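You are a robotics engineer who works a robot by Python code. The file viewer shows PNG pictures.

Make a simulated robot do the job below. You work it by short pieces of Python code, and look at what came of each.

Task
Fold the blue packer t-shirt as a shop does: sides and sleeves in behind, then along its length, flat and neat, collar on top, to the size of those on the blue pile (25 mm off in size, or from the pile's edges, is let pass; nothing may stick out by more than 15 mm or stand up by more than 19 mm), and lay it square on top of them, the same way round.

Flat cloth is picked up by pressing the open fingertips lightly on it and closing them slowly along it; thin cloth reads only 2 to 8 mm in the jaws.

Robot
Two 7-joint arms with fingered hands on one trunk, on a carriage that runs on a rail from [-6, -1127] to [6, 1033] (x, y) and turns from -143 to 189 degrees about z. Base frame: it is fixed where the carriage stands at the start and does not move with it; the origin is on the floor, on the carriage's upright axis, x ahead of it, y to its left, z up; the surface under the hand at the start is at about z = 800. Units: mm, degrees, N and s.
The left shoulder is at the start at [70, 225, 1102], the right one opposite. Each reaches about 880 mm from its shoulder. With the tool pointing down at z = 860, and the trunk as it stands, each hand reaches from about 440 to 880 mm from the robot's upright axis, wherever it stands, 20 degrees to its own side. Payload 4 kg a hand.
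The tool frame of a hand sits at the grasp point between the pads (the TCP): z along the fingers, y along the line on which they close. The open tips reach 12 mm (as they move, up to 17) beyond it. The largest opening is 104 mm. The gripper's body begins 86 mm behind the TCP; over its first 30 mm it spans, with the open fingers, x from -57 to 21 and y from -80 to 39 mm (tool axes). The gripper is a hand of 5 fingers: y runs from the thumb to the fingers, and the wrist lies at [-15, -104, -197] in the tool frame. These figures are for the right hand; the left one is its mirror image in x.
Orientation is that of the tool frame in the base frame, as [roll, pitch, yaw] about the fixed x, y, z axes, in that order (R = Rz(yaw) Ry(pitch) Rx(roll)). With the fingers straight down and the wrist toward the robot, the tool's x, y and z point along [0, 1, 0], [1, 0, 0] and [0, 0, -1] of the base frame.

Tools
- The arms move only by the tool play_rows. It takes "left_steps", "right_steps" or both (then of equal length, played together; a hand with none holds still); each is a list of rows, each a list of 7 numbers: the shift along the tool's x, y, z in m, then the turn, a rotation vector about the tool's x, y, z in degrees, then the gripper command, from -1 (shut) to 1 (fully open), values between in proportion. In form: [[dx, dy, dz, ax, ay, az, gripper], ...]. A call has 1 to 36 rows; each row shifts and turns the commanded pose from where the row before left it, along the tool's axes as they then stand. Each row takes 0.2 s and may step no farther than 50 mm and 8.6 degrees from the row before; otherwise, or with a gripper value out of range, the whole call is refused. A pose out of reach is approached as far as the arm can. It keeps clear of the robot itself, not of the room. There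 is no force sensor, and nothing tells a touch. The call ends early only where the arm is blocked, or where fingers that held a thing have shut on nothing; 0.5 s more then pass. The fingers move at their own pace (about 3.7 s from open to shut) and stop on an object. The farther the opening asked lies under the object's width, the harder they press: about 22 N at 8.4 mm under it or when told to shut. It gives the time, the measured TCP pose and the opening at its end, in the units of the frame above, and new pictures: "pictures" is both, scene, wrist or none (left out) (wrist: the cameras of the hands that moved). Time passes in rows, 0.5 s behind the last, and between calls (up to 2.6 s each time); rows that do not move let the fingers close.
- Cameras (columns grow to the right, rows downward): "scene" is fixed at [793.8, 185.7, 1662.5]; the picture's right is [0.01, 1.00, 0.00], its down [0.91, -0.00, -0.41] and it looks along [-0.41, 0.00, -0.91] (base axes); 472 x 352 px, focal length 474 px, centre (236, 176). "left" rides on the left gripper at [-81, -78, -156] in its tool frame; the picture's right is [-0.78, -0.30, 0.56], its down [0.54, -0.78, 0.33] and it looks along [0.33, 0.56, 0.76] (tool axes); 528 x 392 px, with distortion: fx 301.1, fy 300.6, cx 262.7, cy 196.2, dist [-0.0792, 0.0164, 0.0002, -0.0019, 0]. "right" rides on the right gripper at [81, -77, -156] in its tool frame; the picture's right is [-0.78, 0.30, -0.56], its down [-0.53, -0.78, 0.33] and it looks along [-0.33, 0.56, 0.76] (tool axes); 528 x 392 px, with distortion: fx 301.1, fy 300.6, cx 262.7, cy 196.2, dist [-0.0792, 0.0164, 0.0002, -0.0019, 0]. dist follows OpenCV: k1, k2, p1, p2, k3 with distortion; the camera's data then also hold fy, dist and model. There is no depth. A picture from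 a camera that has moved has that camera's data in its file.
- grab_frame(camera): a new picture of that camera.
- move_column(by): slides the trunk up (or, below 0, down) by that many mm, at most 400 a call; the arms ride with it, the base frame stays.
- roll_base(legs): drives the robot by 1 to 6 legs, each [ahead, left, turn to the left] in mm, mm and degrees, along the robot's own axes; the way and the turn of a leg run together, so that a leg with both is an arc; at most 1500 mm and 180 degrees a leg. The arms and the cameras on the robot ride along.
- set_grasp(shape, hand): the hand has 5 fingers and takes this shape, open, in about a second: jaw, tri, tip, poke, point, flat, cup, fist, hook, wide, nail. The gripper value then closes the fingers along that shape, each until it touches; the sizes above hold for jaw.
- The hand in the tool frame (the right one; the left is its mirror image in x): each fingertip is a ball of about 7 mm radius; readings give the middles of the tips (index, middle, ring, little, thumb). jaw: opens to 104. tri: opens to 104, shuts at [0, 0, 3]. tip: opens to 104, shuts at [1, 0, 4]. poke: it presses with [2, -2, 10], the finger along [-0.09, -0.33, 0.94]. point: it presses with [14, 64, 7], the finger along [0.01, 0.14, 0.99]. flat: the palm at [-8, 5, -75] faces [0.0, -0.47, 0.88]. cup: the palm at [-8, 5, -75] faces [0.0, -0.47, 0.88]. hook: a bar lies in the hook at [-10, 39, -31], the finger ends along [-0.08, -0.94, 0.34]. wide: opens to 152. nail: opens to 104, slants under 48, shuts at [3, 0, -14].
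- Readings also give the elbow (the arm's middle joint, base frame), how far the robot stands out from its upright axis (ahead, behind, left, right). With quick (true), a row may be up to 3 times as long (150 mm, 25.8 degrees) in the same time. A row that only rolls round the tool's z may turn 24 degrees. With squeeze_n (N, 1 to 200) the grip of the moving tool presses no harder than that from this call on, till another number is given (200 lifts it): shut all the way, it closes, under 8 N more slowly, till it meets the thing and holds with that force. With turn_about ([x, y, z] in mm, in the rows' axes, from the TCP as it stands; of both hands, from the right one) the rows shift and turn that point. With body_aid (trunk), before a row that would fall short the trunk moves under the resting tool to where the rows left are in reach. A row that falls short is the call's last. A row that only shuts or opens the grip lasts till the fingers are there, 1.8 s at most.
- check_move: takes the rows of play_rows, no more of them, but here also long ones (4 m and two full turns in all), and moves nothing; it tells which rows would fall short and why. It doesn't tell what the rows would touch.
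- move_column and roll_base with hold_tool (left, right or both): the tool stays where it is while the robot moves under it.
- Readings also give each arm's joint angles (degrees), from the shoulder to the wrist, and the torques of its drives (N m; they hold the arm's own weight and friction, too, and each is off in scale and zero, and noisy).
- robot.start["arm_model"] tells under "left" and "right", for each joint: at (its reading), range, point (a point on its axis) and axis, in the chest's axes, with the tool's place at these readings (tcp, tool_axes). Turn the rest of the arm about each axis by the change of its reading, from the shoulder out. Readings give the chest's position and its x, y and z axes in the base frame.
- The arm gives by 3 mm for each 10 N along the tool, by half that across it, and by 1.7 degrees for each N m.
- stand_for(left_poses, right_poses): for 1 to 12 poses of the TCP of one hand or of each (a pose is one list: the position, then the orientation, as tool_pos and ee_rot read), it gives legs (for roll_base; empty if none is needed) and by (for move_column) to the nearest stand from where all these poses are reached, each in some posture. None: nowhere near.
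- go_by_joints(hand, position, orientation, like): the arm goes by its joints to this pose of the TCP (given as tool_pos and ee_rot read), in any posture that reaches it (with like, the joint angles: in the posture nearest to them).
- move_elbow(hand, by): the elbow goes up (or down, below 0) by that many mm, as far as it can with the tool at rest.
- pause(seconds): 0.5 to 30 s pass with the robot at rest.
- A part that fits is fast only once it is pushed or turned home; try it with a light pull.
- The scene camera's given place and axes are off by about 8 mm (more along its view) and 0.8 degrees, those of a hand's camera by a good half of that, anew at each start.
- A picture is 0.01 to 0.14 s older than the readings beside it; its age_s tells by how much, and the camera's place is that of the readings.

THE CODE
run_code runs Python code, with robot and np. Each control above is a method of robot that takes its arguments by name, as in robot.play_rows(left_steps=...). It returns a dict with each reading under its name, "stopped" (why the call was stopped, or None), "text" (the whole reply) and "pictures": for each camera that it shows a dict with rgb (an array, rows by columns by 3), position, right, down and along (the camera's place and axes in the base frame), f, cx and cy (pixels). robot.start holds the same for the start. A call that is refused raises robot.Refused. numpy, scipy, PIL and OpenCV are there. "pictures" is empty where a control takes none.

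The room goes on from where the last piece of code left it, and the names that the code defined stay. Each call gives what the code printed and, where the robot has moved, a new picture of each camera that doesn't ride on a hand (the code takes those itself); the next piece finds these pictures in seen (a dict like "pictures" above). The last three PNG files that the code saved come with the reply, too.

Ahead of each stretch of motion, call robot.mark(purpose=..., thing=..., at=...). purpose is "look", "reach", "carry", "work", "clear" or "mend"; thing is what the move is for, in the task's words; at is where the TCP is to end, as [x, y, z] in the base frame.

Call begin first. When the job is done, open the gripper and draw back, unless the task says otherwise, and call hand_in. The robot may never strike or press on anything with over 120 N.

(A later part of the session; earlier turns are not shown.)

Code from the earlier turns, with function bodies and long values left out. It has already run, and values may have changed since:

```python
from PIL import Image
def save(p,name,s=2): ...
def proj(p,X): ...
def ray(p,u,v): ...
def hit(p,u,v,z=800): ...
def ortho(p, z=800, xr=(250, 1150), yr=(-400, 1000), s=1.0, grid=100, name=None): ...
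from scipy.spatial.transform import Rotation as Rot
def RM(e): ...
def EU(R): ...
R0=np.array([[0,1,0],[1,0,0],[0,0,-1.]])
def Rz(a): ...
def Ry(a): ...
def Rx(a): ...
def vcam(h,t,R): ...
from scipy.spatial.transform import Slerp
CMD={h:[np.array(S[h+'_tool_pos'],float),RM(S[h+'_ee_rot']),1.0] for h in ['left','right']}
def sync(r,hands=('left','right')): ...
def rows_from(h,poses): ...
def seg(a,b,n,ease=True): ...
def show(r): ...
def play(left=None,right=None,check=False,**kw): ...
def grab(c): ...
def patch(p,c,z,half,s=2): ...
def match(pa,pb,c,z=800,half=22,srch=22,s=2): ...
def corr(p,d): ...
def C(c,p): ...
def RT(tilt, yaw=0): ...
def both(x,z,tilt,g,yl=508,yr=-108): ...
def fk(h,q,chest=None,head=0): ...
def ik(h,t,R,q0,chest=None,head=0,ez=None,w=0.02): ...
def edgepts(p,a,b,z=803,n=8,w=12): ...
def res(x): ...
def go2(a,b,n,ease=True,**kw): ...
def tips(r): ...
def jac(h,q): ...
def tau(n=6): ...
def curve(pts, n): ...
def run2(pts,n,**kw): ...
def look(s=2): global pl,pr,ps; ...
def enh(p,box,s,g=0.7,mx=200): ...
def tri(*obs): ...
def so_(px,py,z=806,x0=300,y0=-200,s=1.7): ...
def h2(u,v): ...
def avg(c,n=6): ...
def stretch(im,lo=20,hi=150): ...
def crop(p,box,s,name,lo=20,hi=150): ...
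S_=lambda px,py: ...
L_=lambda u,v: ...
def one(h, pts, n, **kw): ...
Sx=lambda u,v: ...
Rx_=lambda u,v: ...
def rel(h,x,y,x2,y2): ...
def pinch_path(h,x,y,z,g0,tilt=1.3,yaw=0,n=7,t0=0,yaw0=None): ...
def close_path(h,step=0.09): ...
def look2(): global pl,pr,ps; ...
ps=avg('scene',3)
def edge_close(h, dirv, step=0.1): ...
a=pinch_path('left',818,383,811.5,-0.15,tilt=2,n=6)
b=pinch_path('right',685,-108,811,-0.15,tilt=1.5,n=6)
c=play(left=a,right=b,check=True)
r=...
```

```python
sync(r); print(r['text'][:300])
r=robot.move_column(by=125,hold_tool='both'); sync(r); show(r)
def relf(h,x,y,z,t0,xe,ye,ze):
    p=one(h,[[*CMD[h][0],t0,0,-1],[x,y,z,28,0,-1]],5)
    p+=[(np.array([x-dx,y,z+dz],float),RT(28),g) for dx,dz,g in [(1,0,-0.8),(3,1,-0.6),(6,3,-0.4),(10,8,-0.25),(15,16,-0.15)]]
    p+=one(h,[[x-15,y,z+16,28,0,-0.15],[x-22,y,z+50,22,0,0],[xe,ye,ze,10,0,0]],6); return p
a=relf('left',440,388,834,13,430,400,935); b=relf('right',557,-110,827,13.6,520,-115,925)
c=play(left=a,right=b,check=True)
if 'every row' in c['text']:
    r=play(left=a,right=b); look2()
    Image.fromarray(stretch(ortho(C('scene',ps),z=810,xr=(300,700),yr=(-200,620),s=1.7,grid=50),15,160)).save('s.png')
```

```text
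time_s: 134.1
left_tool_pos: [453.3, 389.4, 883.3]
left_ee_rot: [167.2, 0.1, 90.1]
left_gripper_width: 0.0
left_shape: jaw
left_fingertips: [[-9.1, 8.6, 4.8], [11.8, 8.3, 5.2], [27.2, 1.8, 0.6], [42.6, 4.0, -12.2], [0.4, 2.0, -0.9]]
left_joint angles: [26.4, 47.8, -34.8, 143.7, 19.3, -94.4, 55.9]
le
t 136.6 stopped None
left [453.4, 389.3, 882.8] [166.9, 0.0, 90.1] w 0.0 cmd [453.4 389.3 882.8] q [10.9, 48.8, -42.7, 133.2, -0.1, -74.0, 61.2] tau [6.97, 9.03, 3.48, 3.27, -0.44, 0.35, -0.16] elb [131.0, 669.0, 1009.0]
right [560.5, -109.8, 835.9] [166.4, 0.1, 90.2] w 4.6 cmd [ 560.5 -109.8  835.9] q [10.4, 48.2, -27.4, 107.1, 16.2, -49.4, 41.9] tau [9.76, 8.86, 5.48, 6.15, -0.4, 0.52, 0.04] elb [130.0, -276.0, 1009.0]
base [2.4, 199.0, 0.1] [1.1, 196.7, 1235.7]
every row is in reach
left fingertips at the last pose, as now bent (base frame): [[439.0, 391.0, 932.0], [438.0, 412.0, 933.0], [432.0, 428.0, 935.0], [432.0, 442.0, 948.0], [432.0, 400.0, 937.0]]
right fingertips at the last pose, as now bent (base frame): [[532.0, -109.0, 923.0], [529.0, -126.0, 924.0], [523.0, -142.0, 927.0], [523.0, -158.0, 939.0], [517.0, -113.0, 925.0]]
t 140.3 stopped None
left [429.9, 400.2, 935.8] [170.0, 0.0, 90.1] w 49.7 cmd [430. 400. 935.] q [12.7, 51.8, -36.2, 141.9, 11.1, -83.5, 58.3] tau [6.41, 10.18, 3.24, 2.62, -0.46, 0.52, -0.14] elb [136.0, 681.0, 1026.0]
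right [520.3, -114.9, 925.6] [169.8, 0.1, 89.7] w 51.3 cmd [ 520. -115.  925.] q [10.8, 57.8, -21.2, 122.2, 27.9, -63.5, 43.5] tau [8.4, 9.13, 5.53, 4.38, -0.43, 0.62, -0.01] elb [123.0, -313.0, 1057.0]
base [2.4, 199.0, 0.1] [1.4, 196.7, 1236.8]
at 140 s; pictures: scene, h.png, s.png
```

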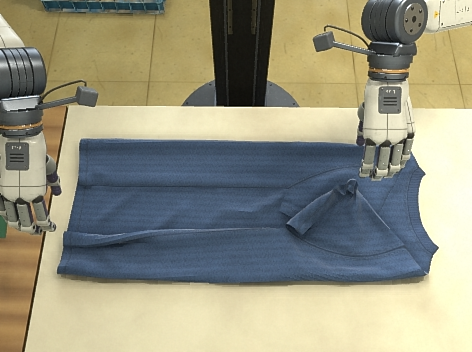

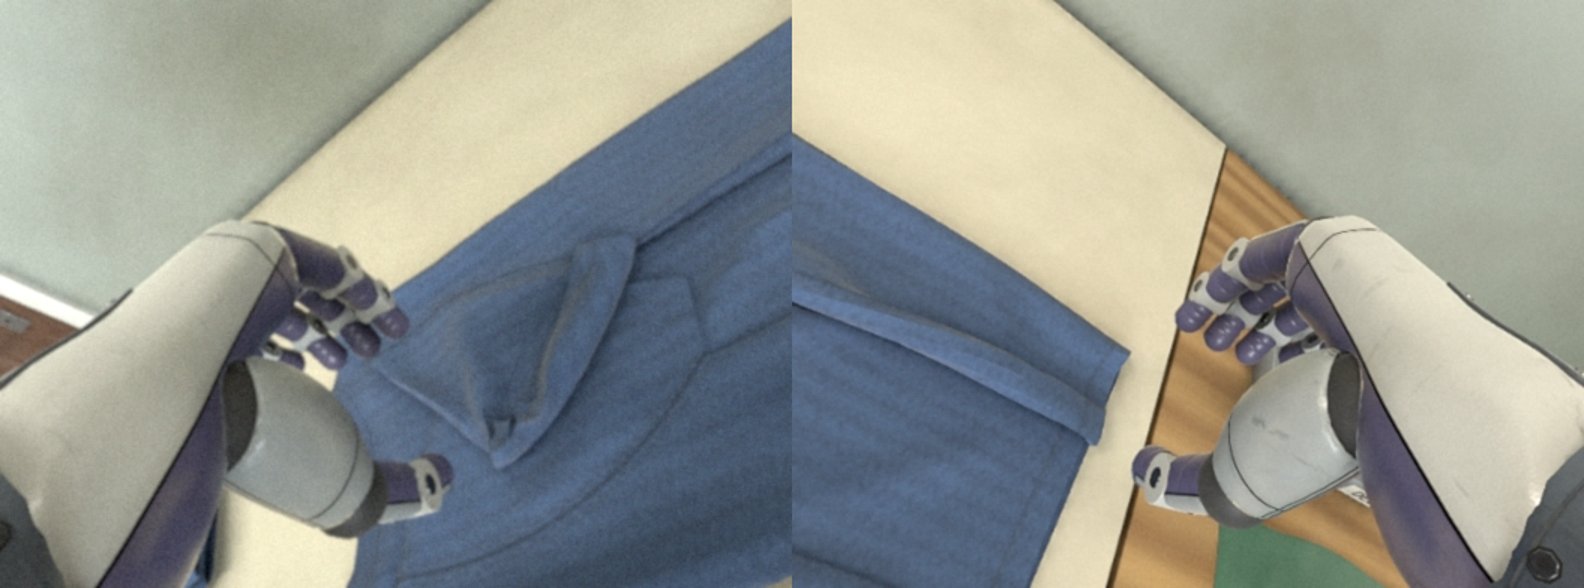

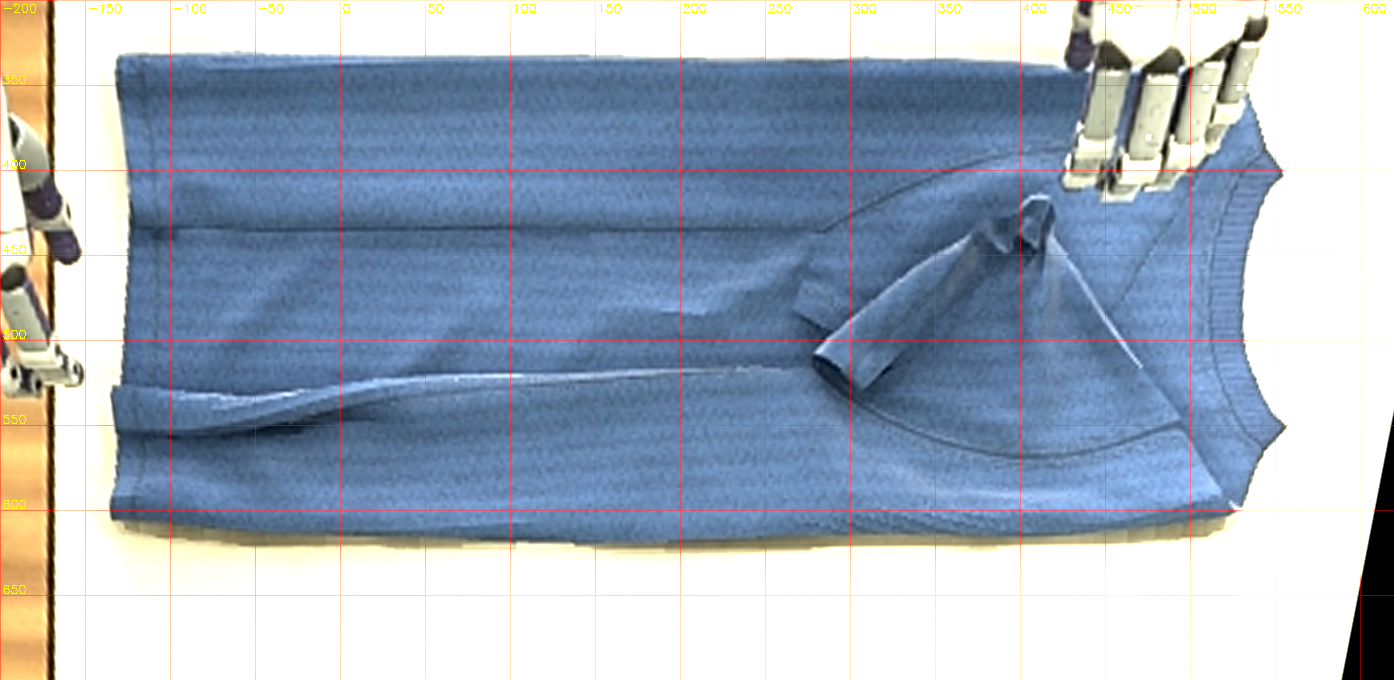

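```python
pl=avg('left',5); pr=avg('right',5); ps=avg('scene',5)
cs,cl,cr=C('scene',ps),C('left',pl),C('right',pr)
a=stretch(ortho(cs,z=820,xr=(390,580),yr=(250,450),s=3.6,grid=25),25,150); b=stretch(ortho(cl,z=820,xr=(390,580),yr=(250,450),s=3.6,grid=25),25,150)
Image.fromarray(np.hstack([a,b])).save('l.png')
a=stretch(ortho(cs,z=812,xr=(490,630),yr=(-150,50),s=3.6,grid=25),25,150); b=stretch(ortho(cr,z=812,xr=(490,630),yr=(-150,50),s=3.6,grid=25),25,150)
Image.fromarray(np.hstack([a,b])).save('r.png')
```

```text
at 140 s; pictures: l.png, r.png
```

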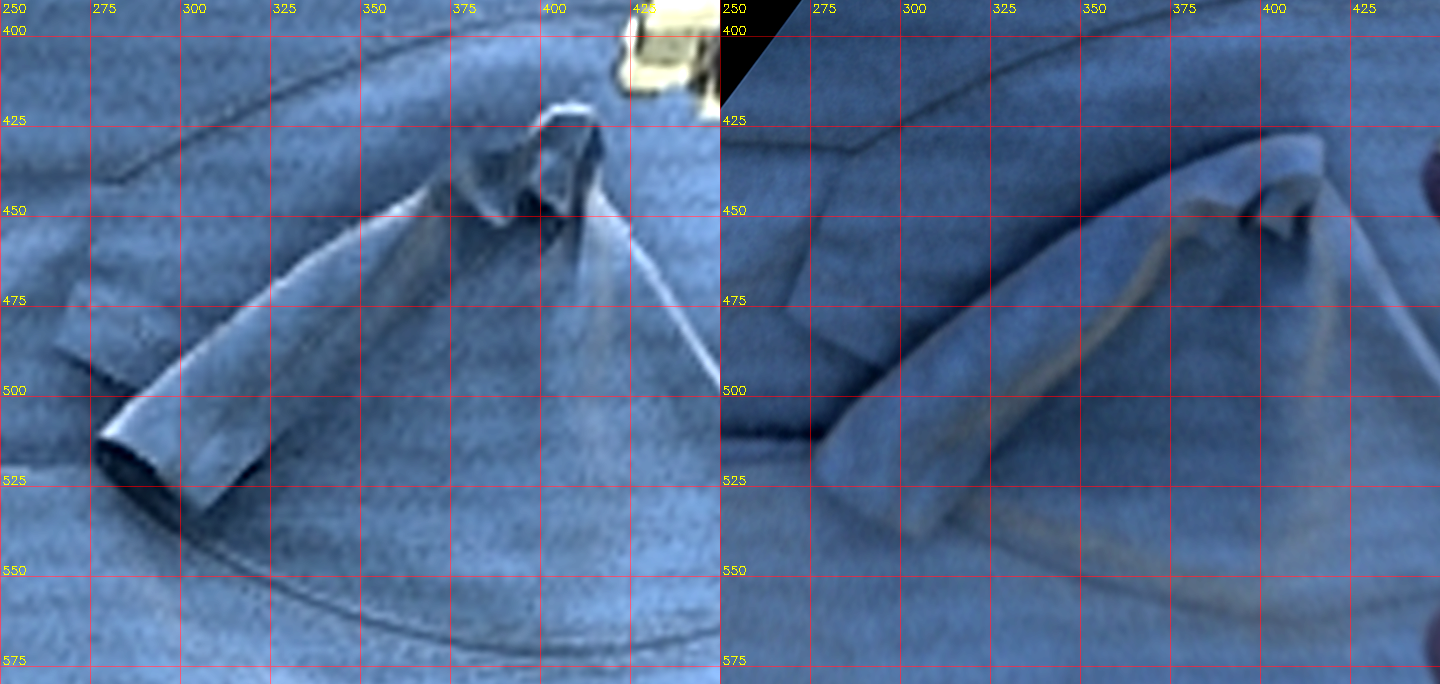

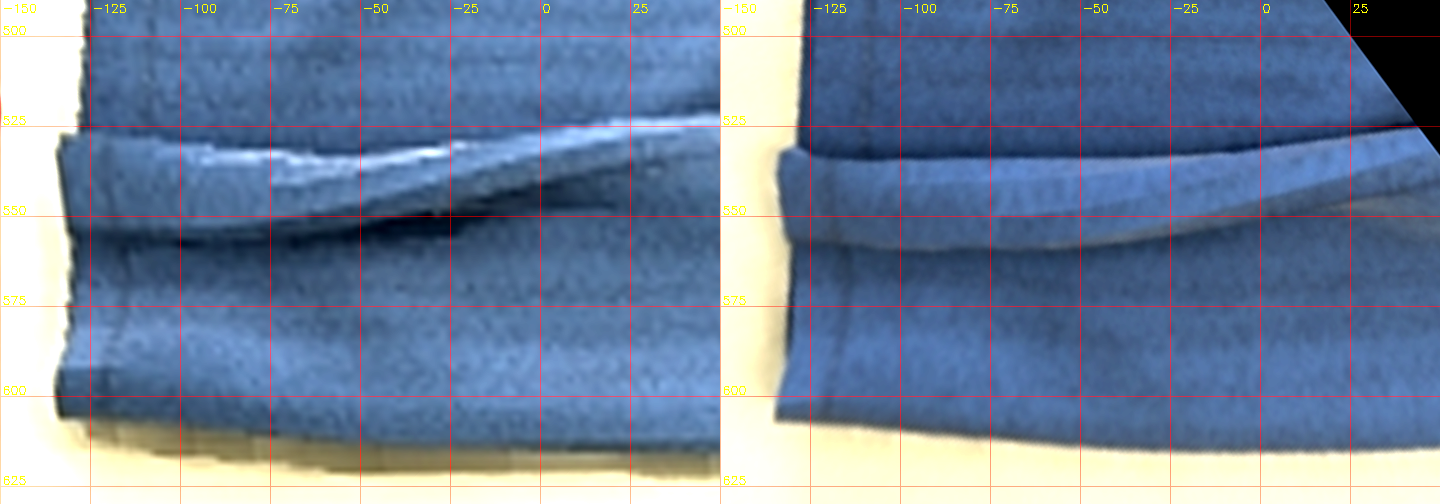

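```python
FT={'left':np.array([6,32,4.]),'right':np.array([-6,32,4.])}
def tcp_for(h,x,y,zb,tilt,yaw,g=0):
    R=RT(tilt,yaw); t=np.array([x,y,zb+7.])-R@FT[h]; return [*t,tilt,yaw,g]
def cur(h):
    t,R,g=CMD[h]; yaw=np.degrees(np.arctan2(R[1,1],R[0,1])); tilt=np.degrees(np.arcsin(R[2,1])); return [*t,tilt,yaw,g]
def stroke(h,a,b,za,zb,yaw,tilt=-18,n=(8,8,3),via=None,up=32):
    p=one(h,[cur(h)]+([via] if via else [])+[tcp_for(h,*a,za+28,tilt,yaw),tcp_for(h,*a,za,tilt,yaw)],n[0])
    p+=one(h,[tcp_for(h,*a,za,tilt,yaw),tcp_for(h,*b,zb,tilt,yaw)],n[1])
    p+=one(h,[tcp_for(h,*b,zb,tilt,yaw),tcp_for(h,*b,zb+up,tilt,yaw)],n[2]); return p
robot.mark(purpose='work',thing='blue packer t-shirt: smooth the curled cuff and hem corner flat',at=[425,275,850])
a=stroke('left',(533,340),(452,288),815,813,33,n=(10,9,3),up=45); b=stroke('right',(574,-106),(490,-106),811,808.5,0,n=(10,9,3),up=45)
c=play(left=a,right=b,check=True)
def view(z=810):
    look2(); Image.fromarray(stretch(ortho(C('scene',ps),z=z,xr=(300,680),yr=(-200,620),s=1.7,grid=50),15,160)).save('s.png')
if 'every row' in c['text']:
    r=play(left=a,right=b); view()
```

```text
every row is in reach
left fingertips at the last pose, as now bent (base frame): [[459.0, 278.0, 865.0], [449.0, 292.0, 865.0], [443.0, 307.0, 868.0], [438.0, 323.0, 880.0], [403.0, 249.0, 886.0]]
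right fingertips at the last pose, as now bent (base frame): [[491.0, -94.0, 861.0], [491.0, -111.0, 861.0], [493.0, -127.0, 864.0], [498.0, -143.0, 875.0], [427.0, -100.0, 882.0]]
t 145.2 stopped None
left [430.0, 266.6, 879.2] [-162.0, -0.1, 122.8] w 49.9 cmd [430.8 267.1 878.7] q [38.3, 23.2, -58.6, 116.1, 27.7, -115.1, 95.7] tau [10.99, 0.5, 3.52, 2.23, -0.13, -0.03, -0.16] elb [278.0, 539.0, 993.0]
right [460.4, -100.6, 874.4] [-162.2, -0.2, 90.0] w 51.3 cmd [ 460.8 -100.   874.2] q [21.4, 54.3, -30.3, 115.0, 46.4, -84.4, 37.8] tau [9.84, 8.22, 5.79, 4.29, -0.18, 0.32, -0.04] elb [161.0, -299.0, 1050.0]
base [2.4, 199.0, 0.1] [0.8, 196.5, 1236.7]
at 145 s; pictures: scene, h.png, s.png
```

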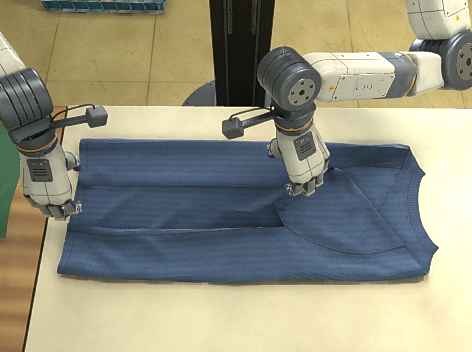

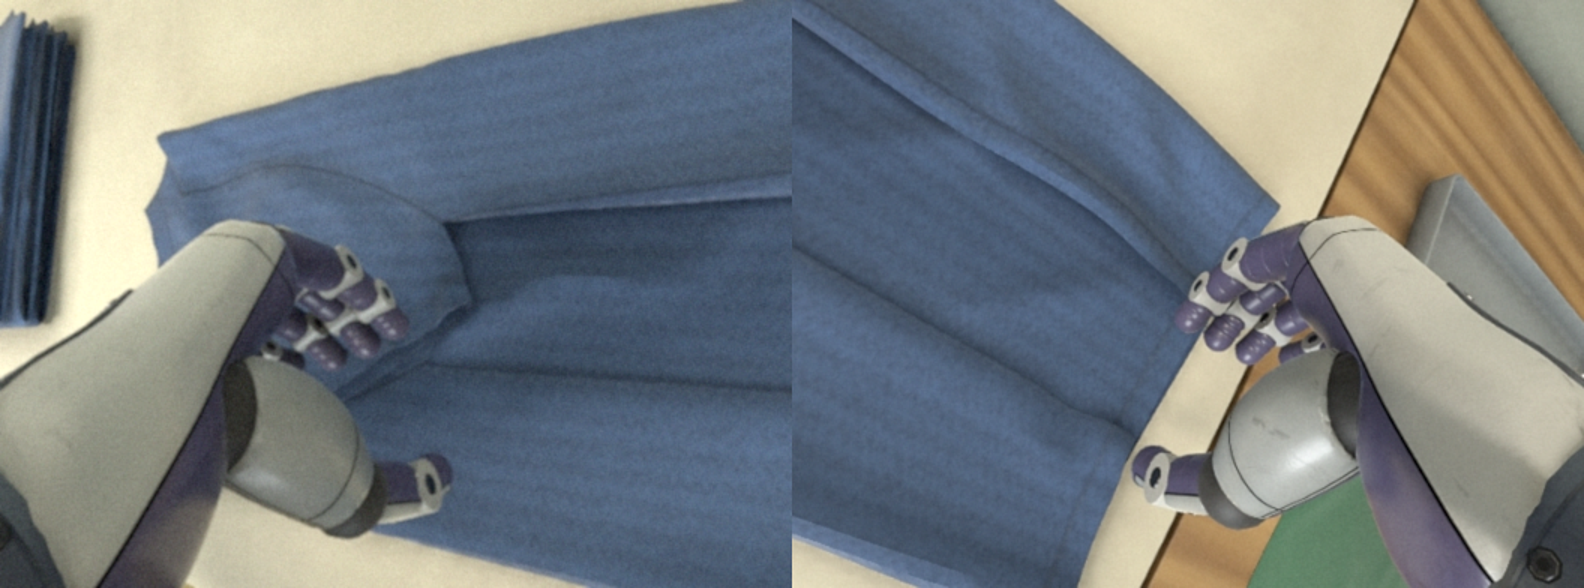

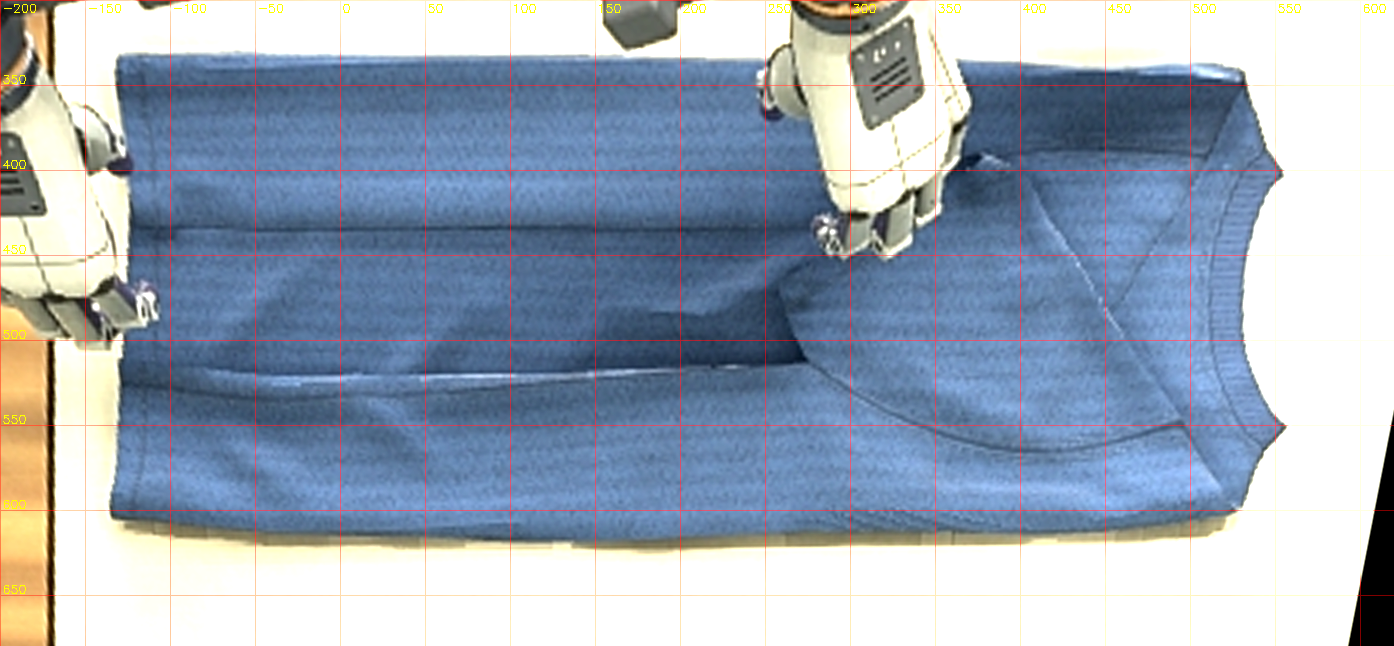

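```python
cs=C('scene',ps)
A=np.zeros((3,3)); b=np.zeros(3)
for t,uv in [((478,-107.3,910),(275,262)),((478.9,-109.7,813.2),(322,365)),((683.9,-100.1,884.3),(250,692)),((569.9,-110.7,949.5),(215,388))]:
    d=ray(cs,uv[0]/3-.33,uv[1]/3-.33); M=np.eye(3)-np.outer(d,d); A+=M; b+=M@(cs['position']-np.array(t))
print('cube',R0.T@np.linalg.solve(A,b))
def RH(h,tilt,yaw,roll=0): # roll>0: wrist leans to the hand's own outer side
    return Rz(yaw)@Rx(roll if h=='right' else -roll)@Ry(-tilt)@R0
print(RH('right',0,0,7)@[-15,-104,-197],RH('left',0,0,7)@[15,-104,-197])
import time; t_=time.time()
for cz in (1237,):
  for head in (-30,-45,-60):
    for dy in (-600,-450,-300,-150,-50):
        out=[]
        for z,tl in ((813,0),(1080,10)):
            for h,x in (('left',570),('right',367)):
                q,e,el,mg=ik(h,np.array([x,dy,z]),RH(h,tl,-90,7),np.array([60,30,-60,80,50,-70,0. if h=='left' else 90.]),chest=[0,0,cz],head=head)
                out.append(f"{h[0]} e{e:.0f} m{mg:.0f} q2={q[1]:.0f} q4={q[3]:.0f} q6={q[5]:.0f}")
        print(cz,head,dy,' | '.join(out))
print(time.time()-t_)
```

```text
cube [  84.80679464  -79.65616651 -178.35368667]
[-104.          -38.89645293  193.70355172] [-104.           38.89645293  193.70355172]
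1237 -30 -600 l e136 m0 q2=-23 q4=7 q6=-34 | r e0 m33 q2=42 q4=84 q6=-82 | l e80 m1 q2=-22 q4=7 q6=-45 | r e0 m18 q2=49 q4=102 q6=-97
1237 -30 -450 l e37 m5 q2=-15 q4=7 q6=-45 | r e0 m17 q2=36 q4=99 q6=-98 | l e0 m21 q2=-2 q4=35 q6=-60 | r e0 m14 q2=32 q4=114 q6=-101
1237 -30 -300 l e0 m38 q2=15 q4=53 q6=-55 | r e0 m7 q2=19 q4=102 q6=-108 | l e0 m48 q2=25 q4=77 q6=-67 | r e0 m12 q2=8 q4=115 q6=-100
1237 -30 -150 l e0 m58 q2=37 q4=79 q6=-57 | r e0 m2 q2=-4 q4=94 q6=-113 | l e0 m40 q2=44 q4=97 q6=-75 | r e0 m4 q2=-17 q4=104 q6=-98
1237 -30 -50 l e0 m56 q2=52 q4=88 q6=-55 | r e0 m0 q2=-20 q4=81 q6=-115 | l e0 m40 q2=60 q4=104 q6=-73 | r e24 m0 q2=-23 q4=93 q6=-115
1237 -45 -600 l e85 m5 q2=-8 q4=7 q6=-37 | r e0 m36 q2=19 q4=67 q6=-79 | l e29 m5 q2=-7 q4=7 q6=-53 | r e0 m23 q2=26 q4=86 q6=-92
1237 -45 -450 l e0 m28 q2=8 q4=30 q6=-51 | r e0 m20 q2=16 q4=85 q6=-95 | l e0 m48 q2=25 q4=64 q6=-63 | r e0 m15 q2=14 q4=101 q6=-100
1237 -45 -300 l e0 m60 q2=37 q4=73 q6=-53 | r e0 m9 q2=3 q4=90 q6=-106 | l e0 m50 q2=49 q4=93 q6=-65 | r e0 m15 q2=-6 q4=103 q6=-100
1237 -45 -150 l e0 m52 q2=60 q4=92 q6=-46 | r e0 m0 q2=-16 q4=83 q6=-115 | l e0 m35 q2=72 q4=109 q6=-64 | r e9 m0 q2=-23 q4=95 q6=-115
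1237 -45 -50 l e0 m46 q2=75 q4=98 q6=-39 | r e29 m0 q2=-23 q4=78 q6=-115 | l e0 m31 q2=97 q4=113 q6=-51 | r e81 m0 q2=-23 q4=100 q6=-115
1237 -60 -600 l e37 m5 q2=7 q4=7 q6=-43 | r e0 m19 q2=-4 q4=43 q6=-68 | l e0 m35 q2=21 q4=37 q6=-60 | r e0 m26 q2=3 q4=68 q6=-87
1237 -60 -450 l e0 m57 q2=35 q4=59 q6=-52 | r e0 m20 q2=-3 q4=69 q6=-88 | l e0 m54 q2=51 q4=82 q6=-61 | r e0 m19 q2=-4 q4=86 q6=-96
1237 -60 -300 l e0 m57 q2=60 q4=87 q6=-42 | r e0 m10 q2=-13 q4=77 q6=-103 | l e0 m39 q2=74 q4=105 q6=-58 | r e0 m3 q2=-20 q4=91 q6=-99
1237 -60 -150 l e0 m44 q2=85 q4=100 q6=-24 | r e13 m0 q2=-23 q4=77 q6=-111 | l e0 m28 q2=62 q4=116 q6=-78 | r e68 m0 q2=-23 q4=100 q6=-113
1237 -60 -50 l e0 m20 q2=98 q4=103 q6=-21 | r e56 m0 q2=-23 q4=82 q6=-109 | l e0 m25 q2=52 q4=117 q6=-90 | r e135 m0 q2=-23 q4=105 q6=-91
4.496899366378784
at 145 s; pictures: none, as the robot has not moved
```

```python
robot.mark(purpose='reach',thing='blue packer t-shirt, hem',at=[570,-112,870])
r=robot.roll_base(legs=[[0,180,-50]]); sync(r); show(r)
print(cur('left'),cur('right'))
def lin(h,keys,n):
    # keys: list of (pos,R,g) after the present pose; smooth path through them
    from scipy.interpolate import PchipInterpolator
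    K=[tuple(CMD[h])]+list(keys); Pp=np.array([k[0] for k in K],float); Rs=Rot.from_matrix([k[1] for k in K])
    ang=np.degrees((Rs[:-1].inv()*Rs[1:]).magnitude()); d=np.r_[0,np.cumsum(np.maximum(np.linalg.norm(np.diff(Pp,axis=0),axis=1),ang*4)+1e-3)]; d/=d[-1]
    s=np.arange(1,n+1)/n; s=np.clip(0.5*s+0.5*(3*s*s-2*s**3),0,1)
    pos=PchipInterpolator(d,Pp)(s); RR=Slerp(d,Rs)(s).as_matrix(); g=np.interp(s,d,[k[2] for k in K])
    return [(pos[i],RR[i],float(np.clip(g[i],-1,1))) for i in range(n)]
def K(h,x,y,z,tilt,yaw,g,roll=7): return (np.array([x,y,z],float),RH(h,tilt,yaw,roll),g)
a=lin('left',[K('left',500,-40,905,-5,-60,-0.1),K('left',570,-112,865,1.5,-90,-0.15)],16)
b=lin('right',[K('right',260,-130,905,-5,-75,-0.1),K('right',366,-112,865,1.5,-90,-0.15)],16)
c=play(left=a,right=b,check=True)
```

```text
t 148.1 stopped None
left [330.9, 72.9, 878.9] [-161.9, -0.1, 72.6] w 49.9 cmd [330.9  72.9 878.9] q [38.3, 23.2, -58.5, 116.1, 27.7, -115.0, 95.6] tau [10.71, 1.36, 3.37, 2.5, -0.19, 0.01, -0.13] elb [443.0, 365.0, 993.0]
right [67.8, -185.3, 874.1] [-162.2, -0.2, 39.7] w 51.3 cmd [  67.8 -185.3  874.1] q [21.4, 54.2, -30.4, 115.0, 46.4, -84.4, 37.7] tau [10.22, 8.39, 5.05, 4.88, -0.21, 0.28, 0.02] elb [-276.0, -82.0, 1050.0]
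base [3.0, 354.4, -50.4] [2.3, 358.0, 1236.7]
[np.float64(330.9), np.float64(72.9), np.float64(878.9), np.float64(-18.099971476932954), np.float64(-17.367314981976264), 0.0] [np.float64(67.8), np.float64(-185.3), np.float64(874.1), np.float64(-17.799887927365205), np.float64(-50.23578718218211), 0.0]
every row is in reach
left fingertips at the last pose, as now bent (base frame): [[564.0, -145.0, 863.0], [580.0, -145.0, 861.0], [597.0, -146.0, 863.0], [613.0, -147.0, 873.0], [570.0, -79.0, 861.0]]
right fingertips at the last pose, as now bent (base frame): [[373.0, -144.0, 863.0], [356.0, -144.0, 861.0], [339.0, -145.0, 863.0], [322.0, -147.0, 873.0], [367.0, -77.0, 862.0]]
at 148 s; pictures: scene
```

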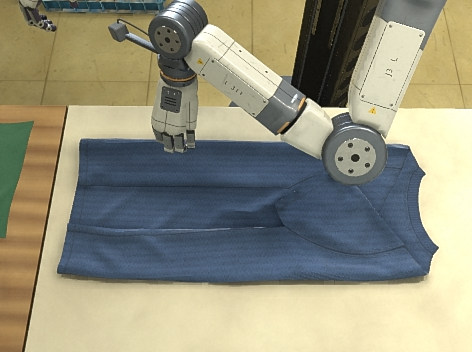

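```python
pS=avg('scene',4)
r=play(left=a,right=b); pl=avg('left',3); pr=avg('right',3); ps=avg('scene',3)
im=[stretch(ortho(C(c,p),z=809,xr=(310,640),yr=(-190,10),s=2.3,grid=25),15,160) for c,p in (('scene',pS),('left',pl),('right',pr))]
Image.fromarray(np.hstack(im)).save('h.png')
Image.fromarray(stretch(ortho(C('scene',pS),z=812,xr=(310,640),yr=(200,580),s=2.3,grid=25),15,160)).save('s.png')
```

```text
t 151.8 stopped None
left [570.0, -112.3, 865.1] [178.6, 7.0, 0.0] w 43.7 cmd [ 570. -112.  865.] q [59.9, 19.7, -53.6, 46.8, 75.3, -54.3, -26.2] tau [18.32, 2.05, 3.37, 2.54, 0.34, 0.73, -0.06] elb [480.0, 289.0, 1084.0]
right [365.5, -111.3, 865.2] [178.5, -7.1, 0.2] w 43.9 cmd [ 366. -112.  865.] q [39.9, 3.6, -53.2, 85.0, -5.2, -100.0, 88.0] tau [14.29, -2.86, 2.94, 6.49, -0.67, 0.14, 0.01] elb [15.0, -18.0, 983.0]
base [3.1, 354.5, -50.4] [2.4, 358.4, 1236.5]
at 152 s; pictures: scene, h.png, s.png
```

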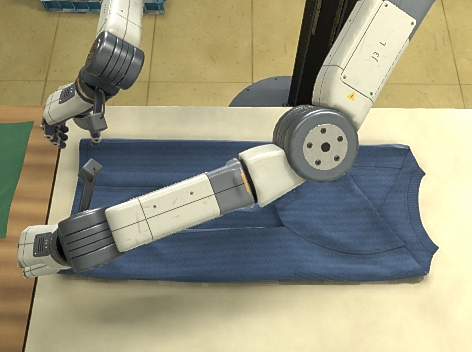

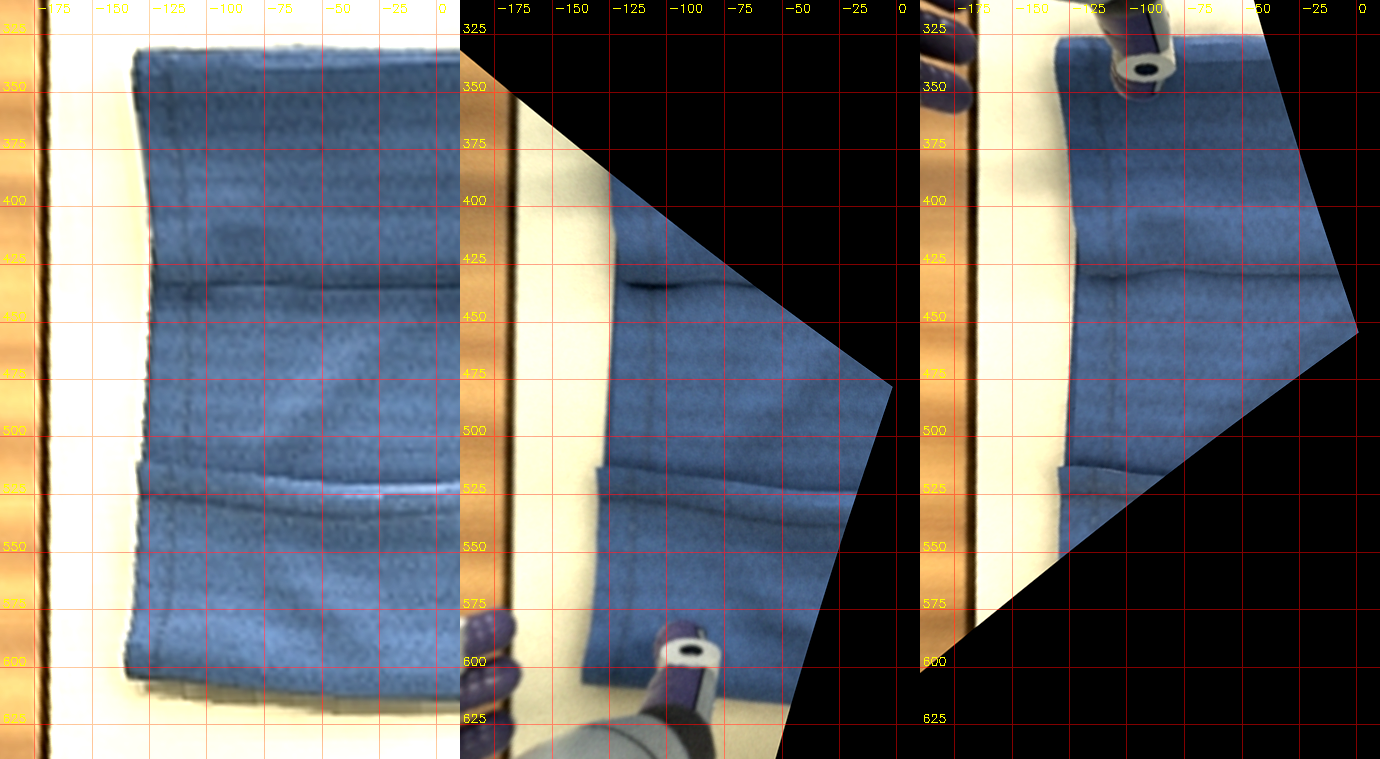

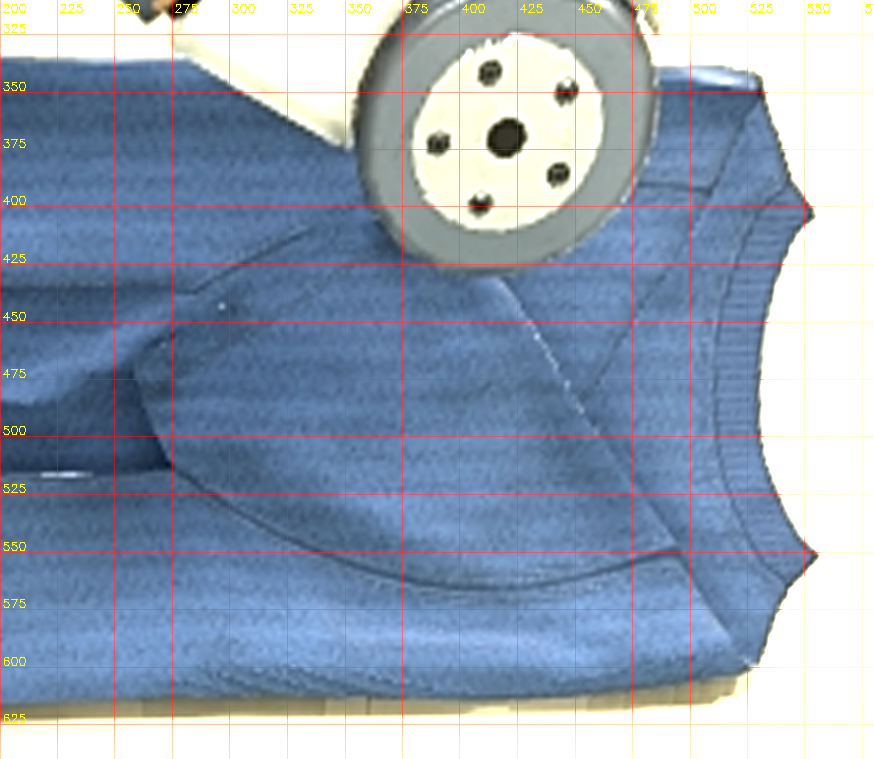

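```python
robot.mark(purpose='reach',thing='blue packer t-shirt, hem corners',at=[567,-105,812])
a=lin('left',[K('left',567,-124,835,-0.5,-90,-0.12),K('left',567,-125,810.5,-0.5,-90,-0.12)],6)
b=lin('right',[K('right',368,-120,835,-0.5,-90,-0.12),K('right',368,-121,810.5,-0.5,-90,-0.12)],6)
r=play(left=a,right=b); tips(r)
r=play(left=edge_close('left',[0,-1,0]),right=edge_close('right',[0,-1,0])); tips(r); look2()
```

```text
t 153.6 stopped None
left [566.2, -126.0, 816.9] [-179.5, 6.8, 0.1] w 44.4 cmd [ 567.  -125.   810.5] q [61.4, 10.4, -52.0, 27.9, 77.0, -51.1, -37.5] tau [13.62, 0.44, 0.87, 1.28, -0.03, 0.23, -0.21] elb [448.0, 244.0, 1085.9]
right [367.8, -120.2, 814.3] [-179.7, -7.3, 0.1] w 45.8 cmd [ 368.  -121.   810.5] q [37.7, 3.2, -52.7, 77.4, -5.4, -91.5, 89.1] tau [12.68, -2.65, 1.7, 5.27, -0.2, -0.05, -0.17] elb [10.0, -9.0, 975.0]
base [3.0, 354.5, -50.4] [0.9, 359.7, 1236.8]
left tips [[-5.6, 29.8, 4.7], [12.0, 30.7, 4.4], [26.7, 31.6, 0.0], [43.4, 33.4, -12.3], [-0.2, -31.8, 2.7]] z [805.6 803.8 806.5 816.7 807.5]
right tips [[6.0, 30.2, 3.4], [-10.8, 30.7, 4.6], [-27.2, 30.1, 0.3], [-43.0, 32.6, -11.5], [0.4, -29.3, 3.3]] z [804.5 801.2 803.4 813.1 804.2]
t 156.7 stopped None
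left [566.2, -106.7, 815.6] [-180.0, 6.9, -0.1] w 4.8 cmd [ 567.  -104.1  810.5] q [57.6, 16.0, -52.4, 38.9, 75.5, -51.6, -32.6] tau [14.52, 3.92, 1.73, 1.1, -0.08, 0.11, -0.25] elb [463.0, 277.0, 1069.0]
right [367.2, -99.7, 812.8] [-179.8, -7.1, 0.0] w 6.9 cmd [ 368.  -100.1  810.5] q [36.9, 2.7, -54.7, 79.3, -5.9, -93.6, 91.0] tau [12.39, -3.48, 1.89, 5.82, -0.16, 0.07, -0.05] elb [10.0, -3.0, 971.0]
base [3.0, 354.5, -50.4] [1.0, 359.2, 1236.5]
left tips [[-3.5, 11.0, 4.9], [11.1, 11.3, 3.4], [27.8, 4.6, -0.3], [43.4, 6.4, -11.6], [-0.9, -4.3, 1.1]] z [804.2 803.9 805.6 814.9 807.6]
right tips [[6.8, 12.3, 4.3], [-10.2, 10.3, 2.7], [-27.3, 4.4, 0.5], [-43.3, 8.7, -12.6], [2.4, -2.3, -1.5]] z [802.3 801.8 801.9 812.9 807.6]
at 157 s; pictures: scene, h.png, s.png
```

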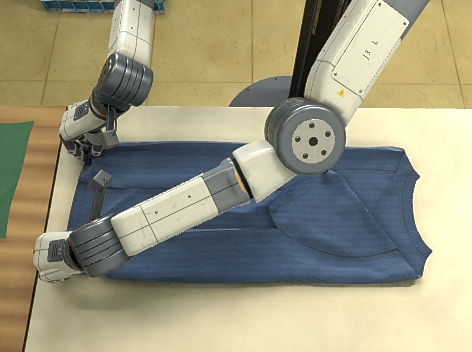

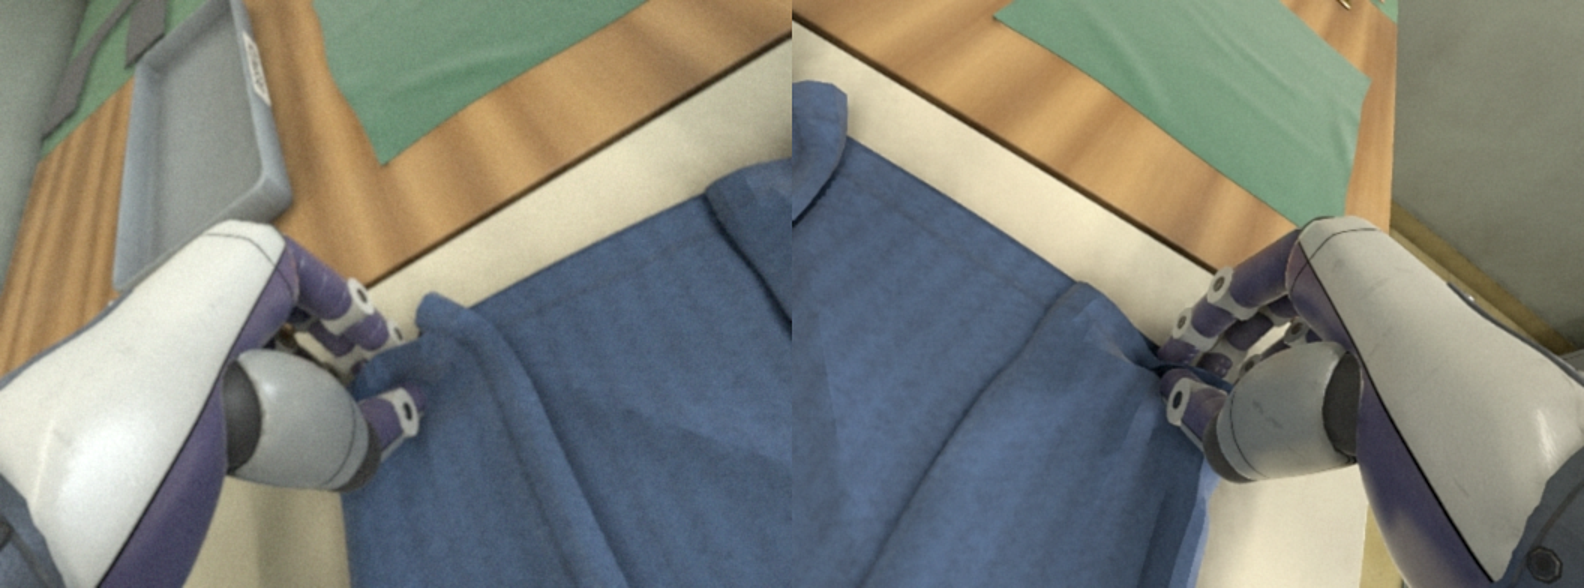

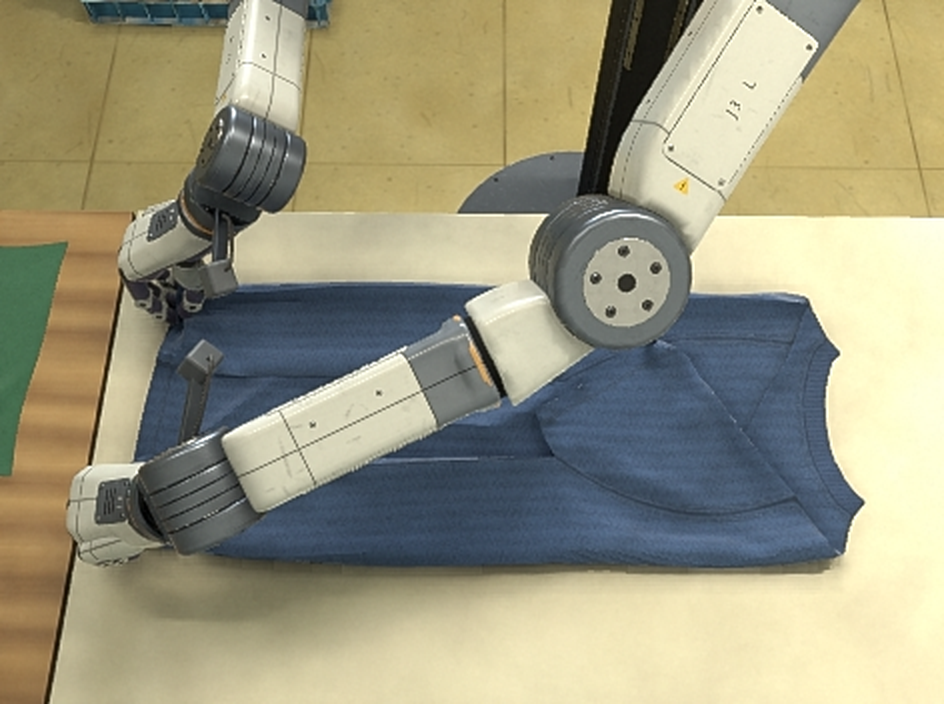

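```python
robot.mark(purpose='work',thing='blue packer t-shirt: fold it along its length, hem up to the shoulders',at=[571,490,835])
a=lin('left',[K('left',568,-95,845,0,-90,-1),K('left',571,-55,910,2,-90,-1)],7)
b=lin('right',[K('right',368,-91,845,0,-90,-1),K('right',369,-51,910,2,-90,-1)],7)
r=play(left=a,right=b); tips(r); look2()
```

```text
t 159.5 stopped None
left [570.8, -55.4, 910.0] [178.2, 7.1, -0.2] w 3.2 cmd [571. -55. 910.] q [56.7, 32.4, -52.6, 67.9, 75.1, -58.9, -16.6] tau [16.65, 3.99, 4.39, 2.06, 0.34, 0.71, -0.13] elb [512.0, 360.0, 1086.0]
right [369.5, -50.6, 910.5] [178.1, -6.7, -0.2] w 0.5 cmd [369. -51. 910.] q [40.6, -1.3, -55.7, 91.7, -7.6, -111.8, 89.2] tau [13.69, -4.67, 2.42, 6.28, -0.88, 0.06, 0.07] elb [39.0, 0.0, 987.0]
base [3.0, 354.5, -50.4] [2.5, 358.3, 1237.4]
left tips [[-7.6, 8.1, 3.9], [11.0, 9.4, 4.1], [28.0, 2.8, -0.7], [42.1, 5.2, -12.6], [-1.6, -5.4, 3.1]] z [900.3 897.9 900.3 910.5 900. ]
right tips [[12.6, 6.8, 4.5], [-10.8, 6.4, 3.5], [-26.8, 2.3, 0.7], [-41.6, 4.0, -12.0], [1.8, -1.0, -0.1]] z [900.7 899.  899.8 910.7 903.8]
at 160 s; pictures: scene, h.png, s.png
```

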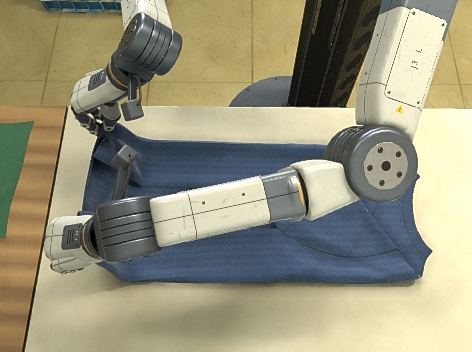

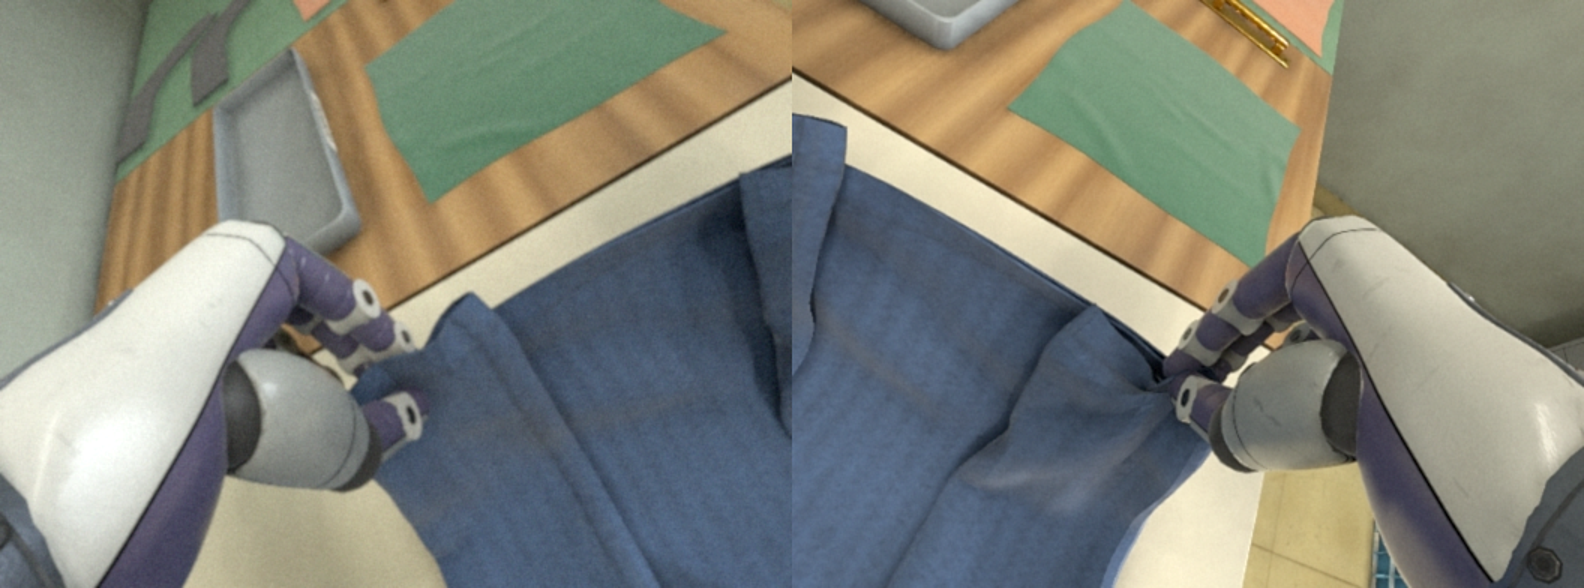

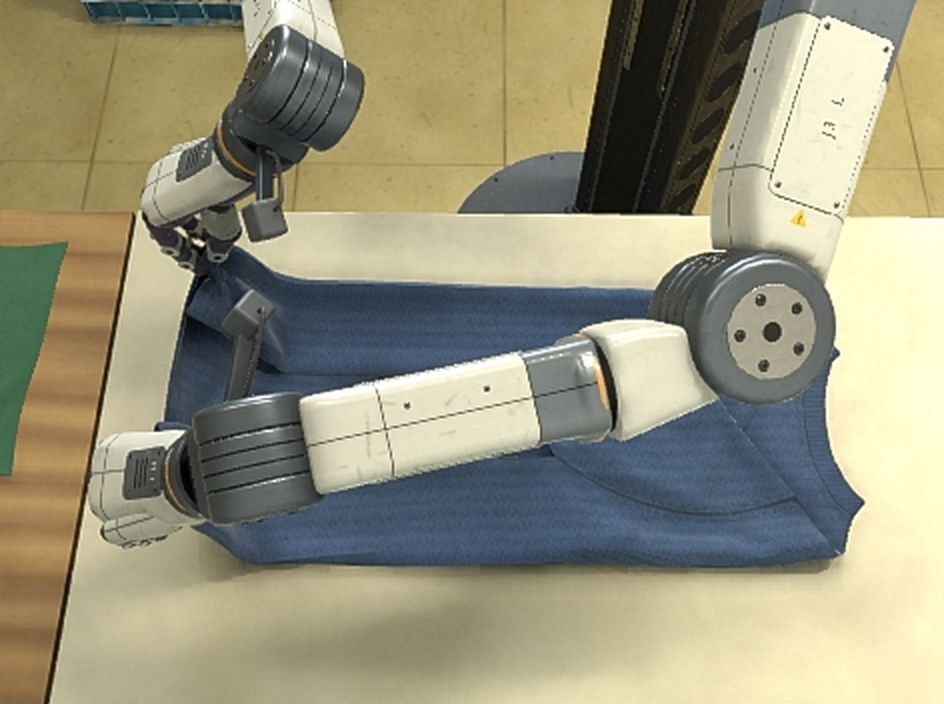

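```python
upL=[K('left',572,-32,990,14,-90,-1)]; upR=[K('right',371,-28,990,14,-90,-1)]
a=lin('left',upL+[K('left',572,20,925,20,-90,-1),K('left',572,55,840,26,-90,-1),K('left',572,75,850,26,-90,-1),K('left',572,80,900,20,-90,-1)],24)
b=lin('right',upR+[K('right',371,24,925,20,-90,-1),K('right',371,59,840,26,-90,-1),K('right',371,79,850,26,-90,-1),K('right',371,84,900,20,-90,-1)],24)
c=play(left=a,right=b,check=True)
r=play(left=lin('left',upL,6),right=lin('right',upR,6)); tips(r); look2()
```

```text
right hand would fall short: row 19 (row 19: the arm would meet the robot's body; short by 15.0 mm and 0.0 degrees; the last pose is in reach with the trunk moved by -100.0 mm; with body_aid the robot looks for a place from which the rows are in reach)
left fingertips at the last pose, as now bent (base frame): [[565.0, 71.0, 900.0], [583.0, 69.0, 898.0], [600.0, 77.0, 897.0], [616.0, 79.0, 907.0], [570.0, 85.0, 896.0]]
right fingertips at the last pose, as now bent (base frame): [[374.0, 75.0, 900.0], [360.0, 75.0, 899.0], [344.0, 82.0, 897.0], [327.0, 86.0, 908.0], [368.0, 85.0, 900.0]]
t 163.6 stopped None
left [571.7, -32.5, 990.2] [166.2, 6.8, 0.0] w 3.2 cmd [572. -32. 990.] q [53.7, 42.8, -46.7, 84.5, 78.1, -53.6, -11.5] tau [14.95, 5.83, 5.04, 1.75, 0.38, 0.87, -0.17] elb [529.0, 421.0, 1094.0]
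right [371.5, -27.7, 990.6] [166.1, -7.0, 0.1] w 0.2 cmd [371. -28. 990.] q [93.3, -1.1, -107.3, 96.0, 53.0, -106.9, 139.4] tau [17.0, -0.45, 5.39, -0.33, -0.82, -0.73, -0.01] elb [110.0, -84.0, 1250.0]
base [3.0, 354.5, -50.4] [2.3, 358.3, 1236.3]
left tips [[-7.6, 8.1, 3.9], [11.0, 9.4, 4.1], [28.0, 2.8, -0.7], [42.1, 5.2, -12.6], [-1.6, -5.4, 3.1]] z [982.3 980.2 981.2 991.6 979.1]
right tips [[2.2, 9.0, 4.3], [-10.9, 8.4, 3.3], [-26.8, 2.3, 0.7], [-42.7, 3.7, -11.6], [-3.2, -0.5, 0.1]] z [981.9 981.1 980.2 990.5 983. ]
at 164 s; pictures: scene, h.png, s.png
```

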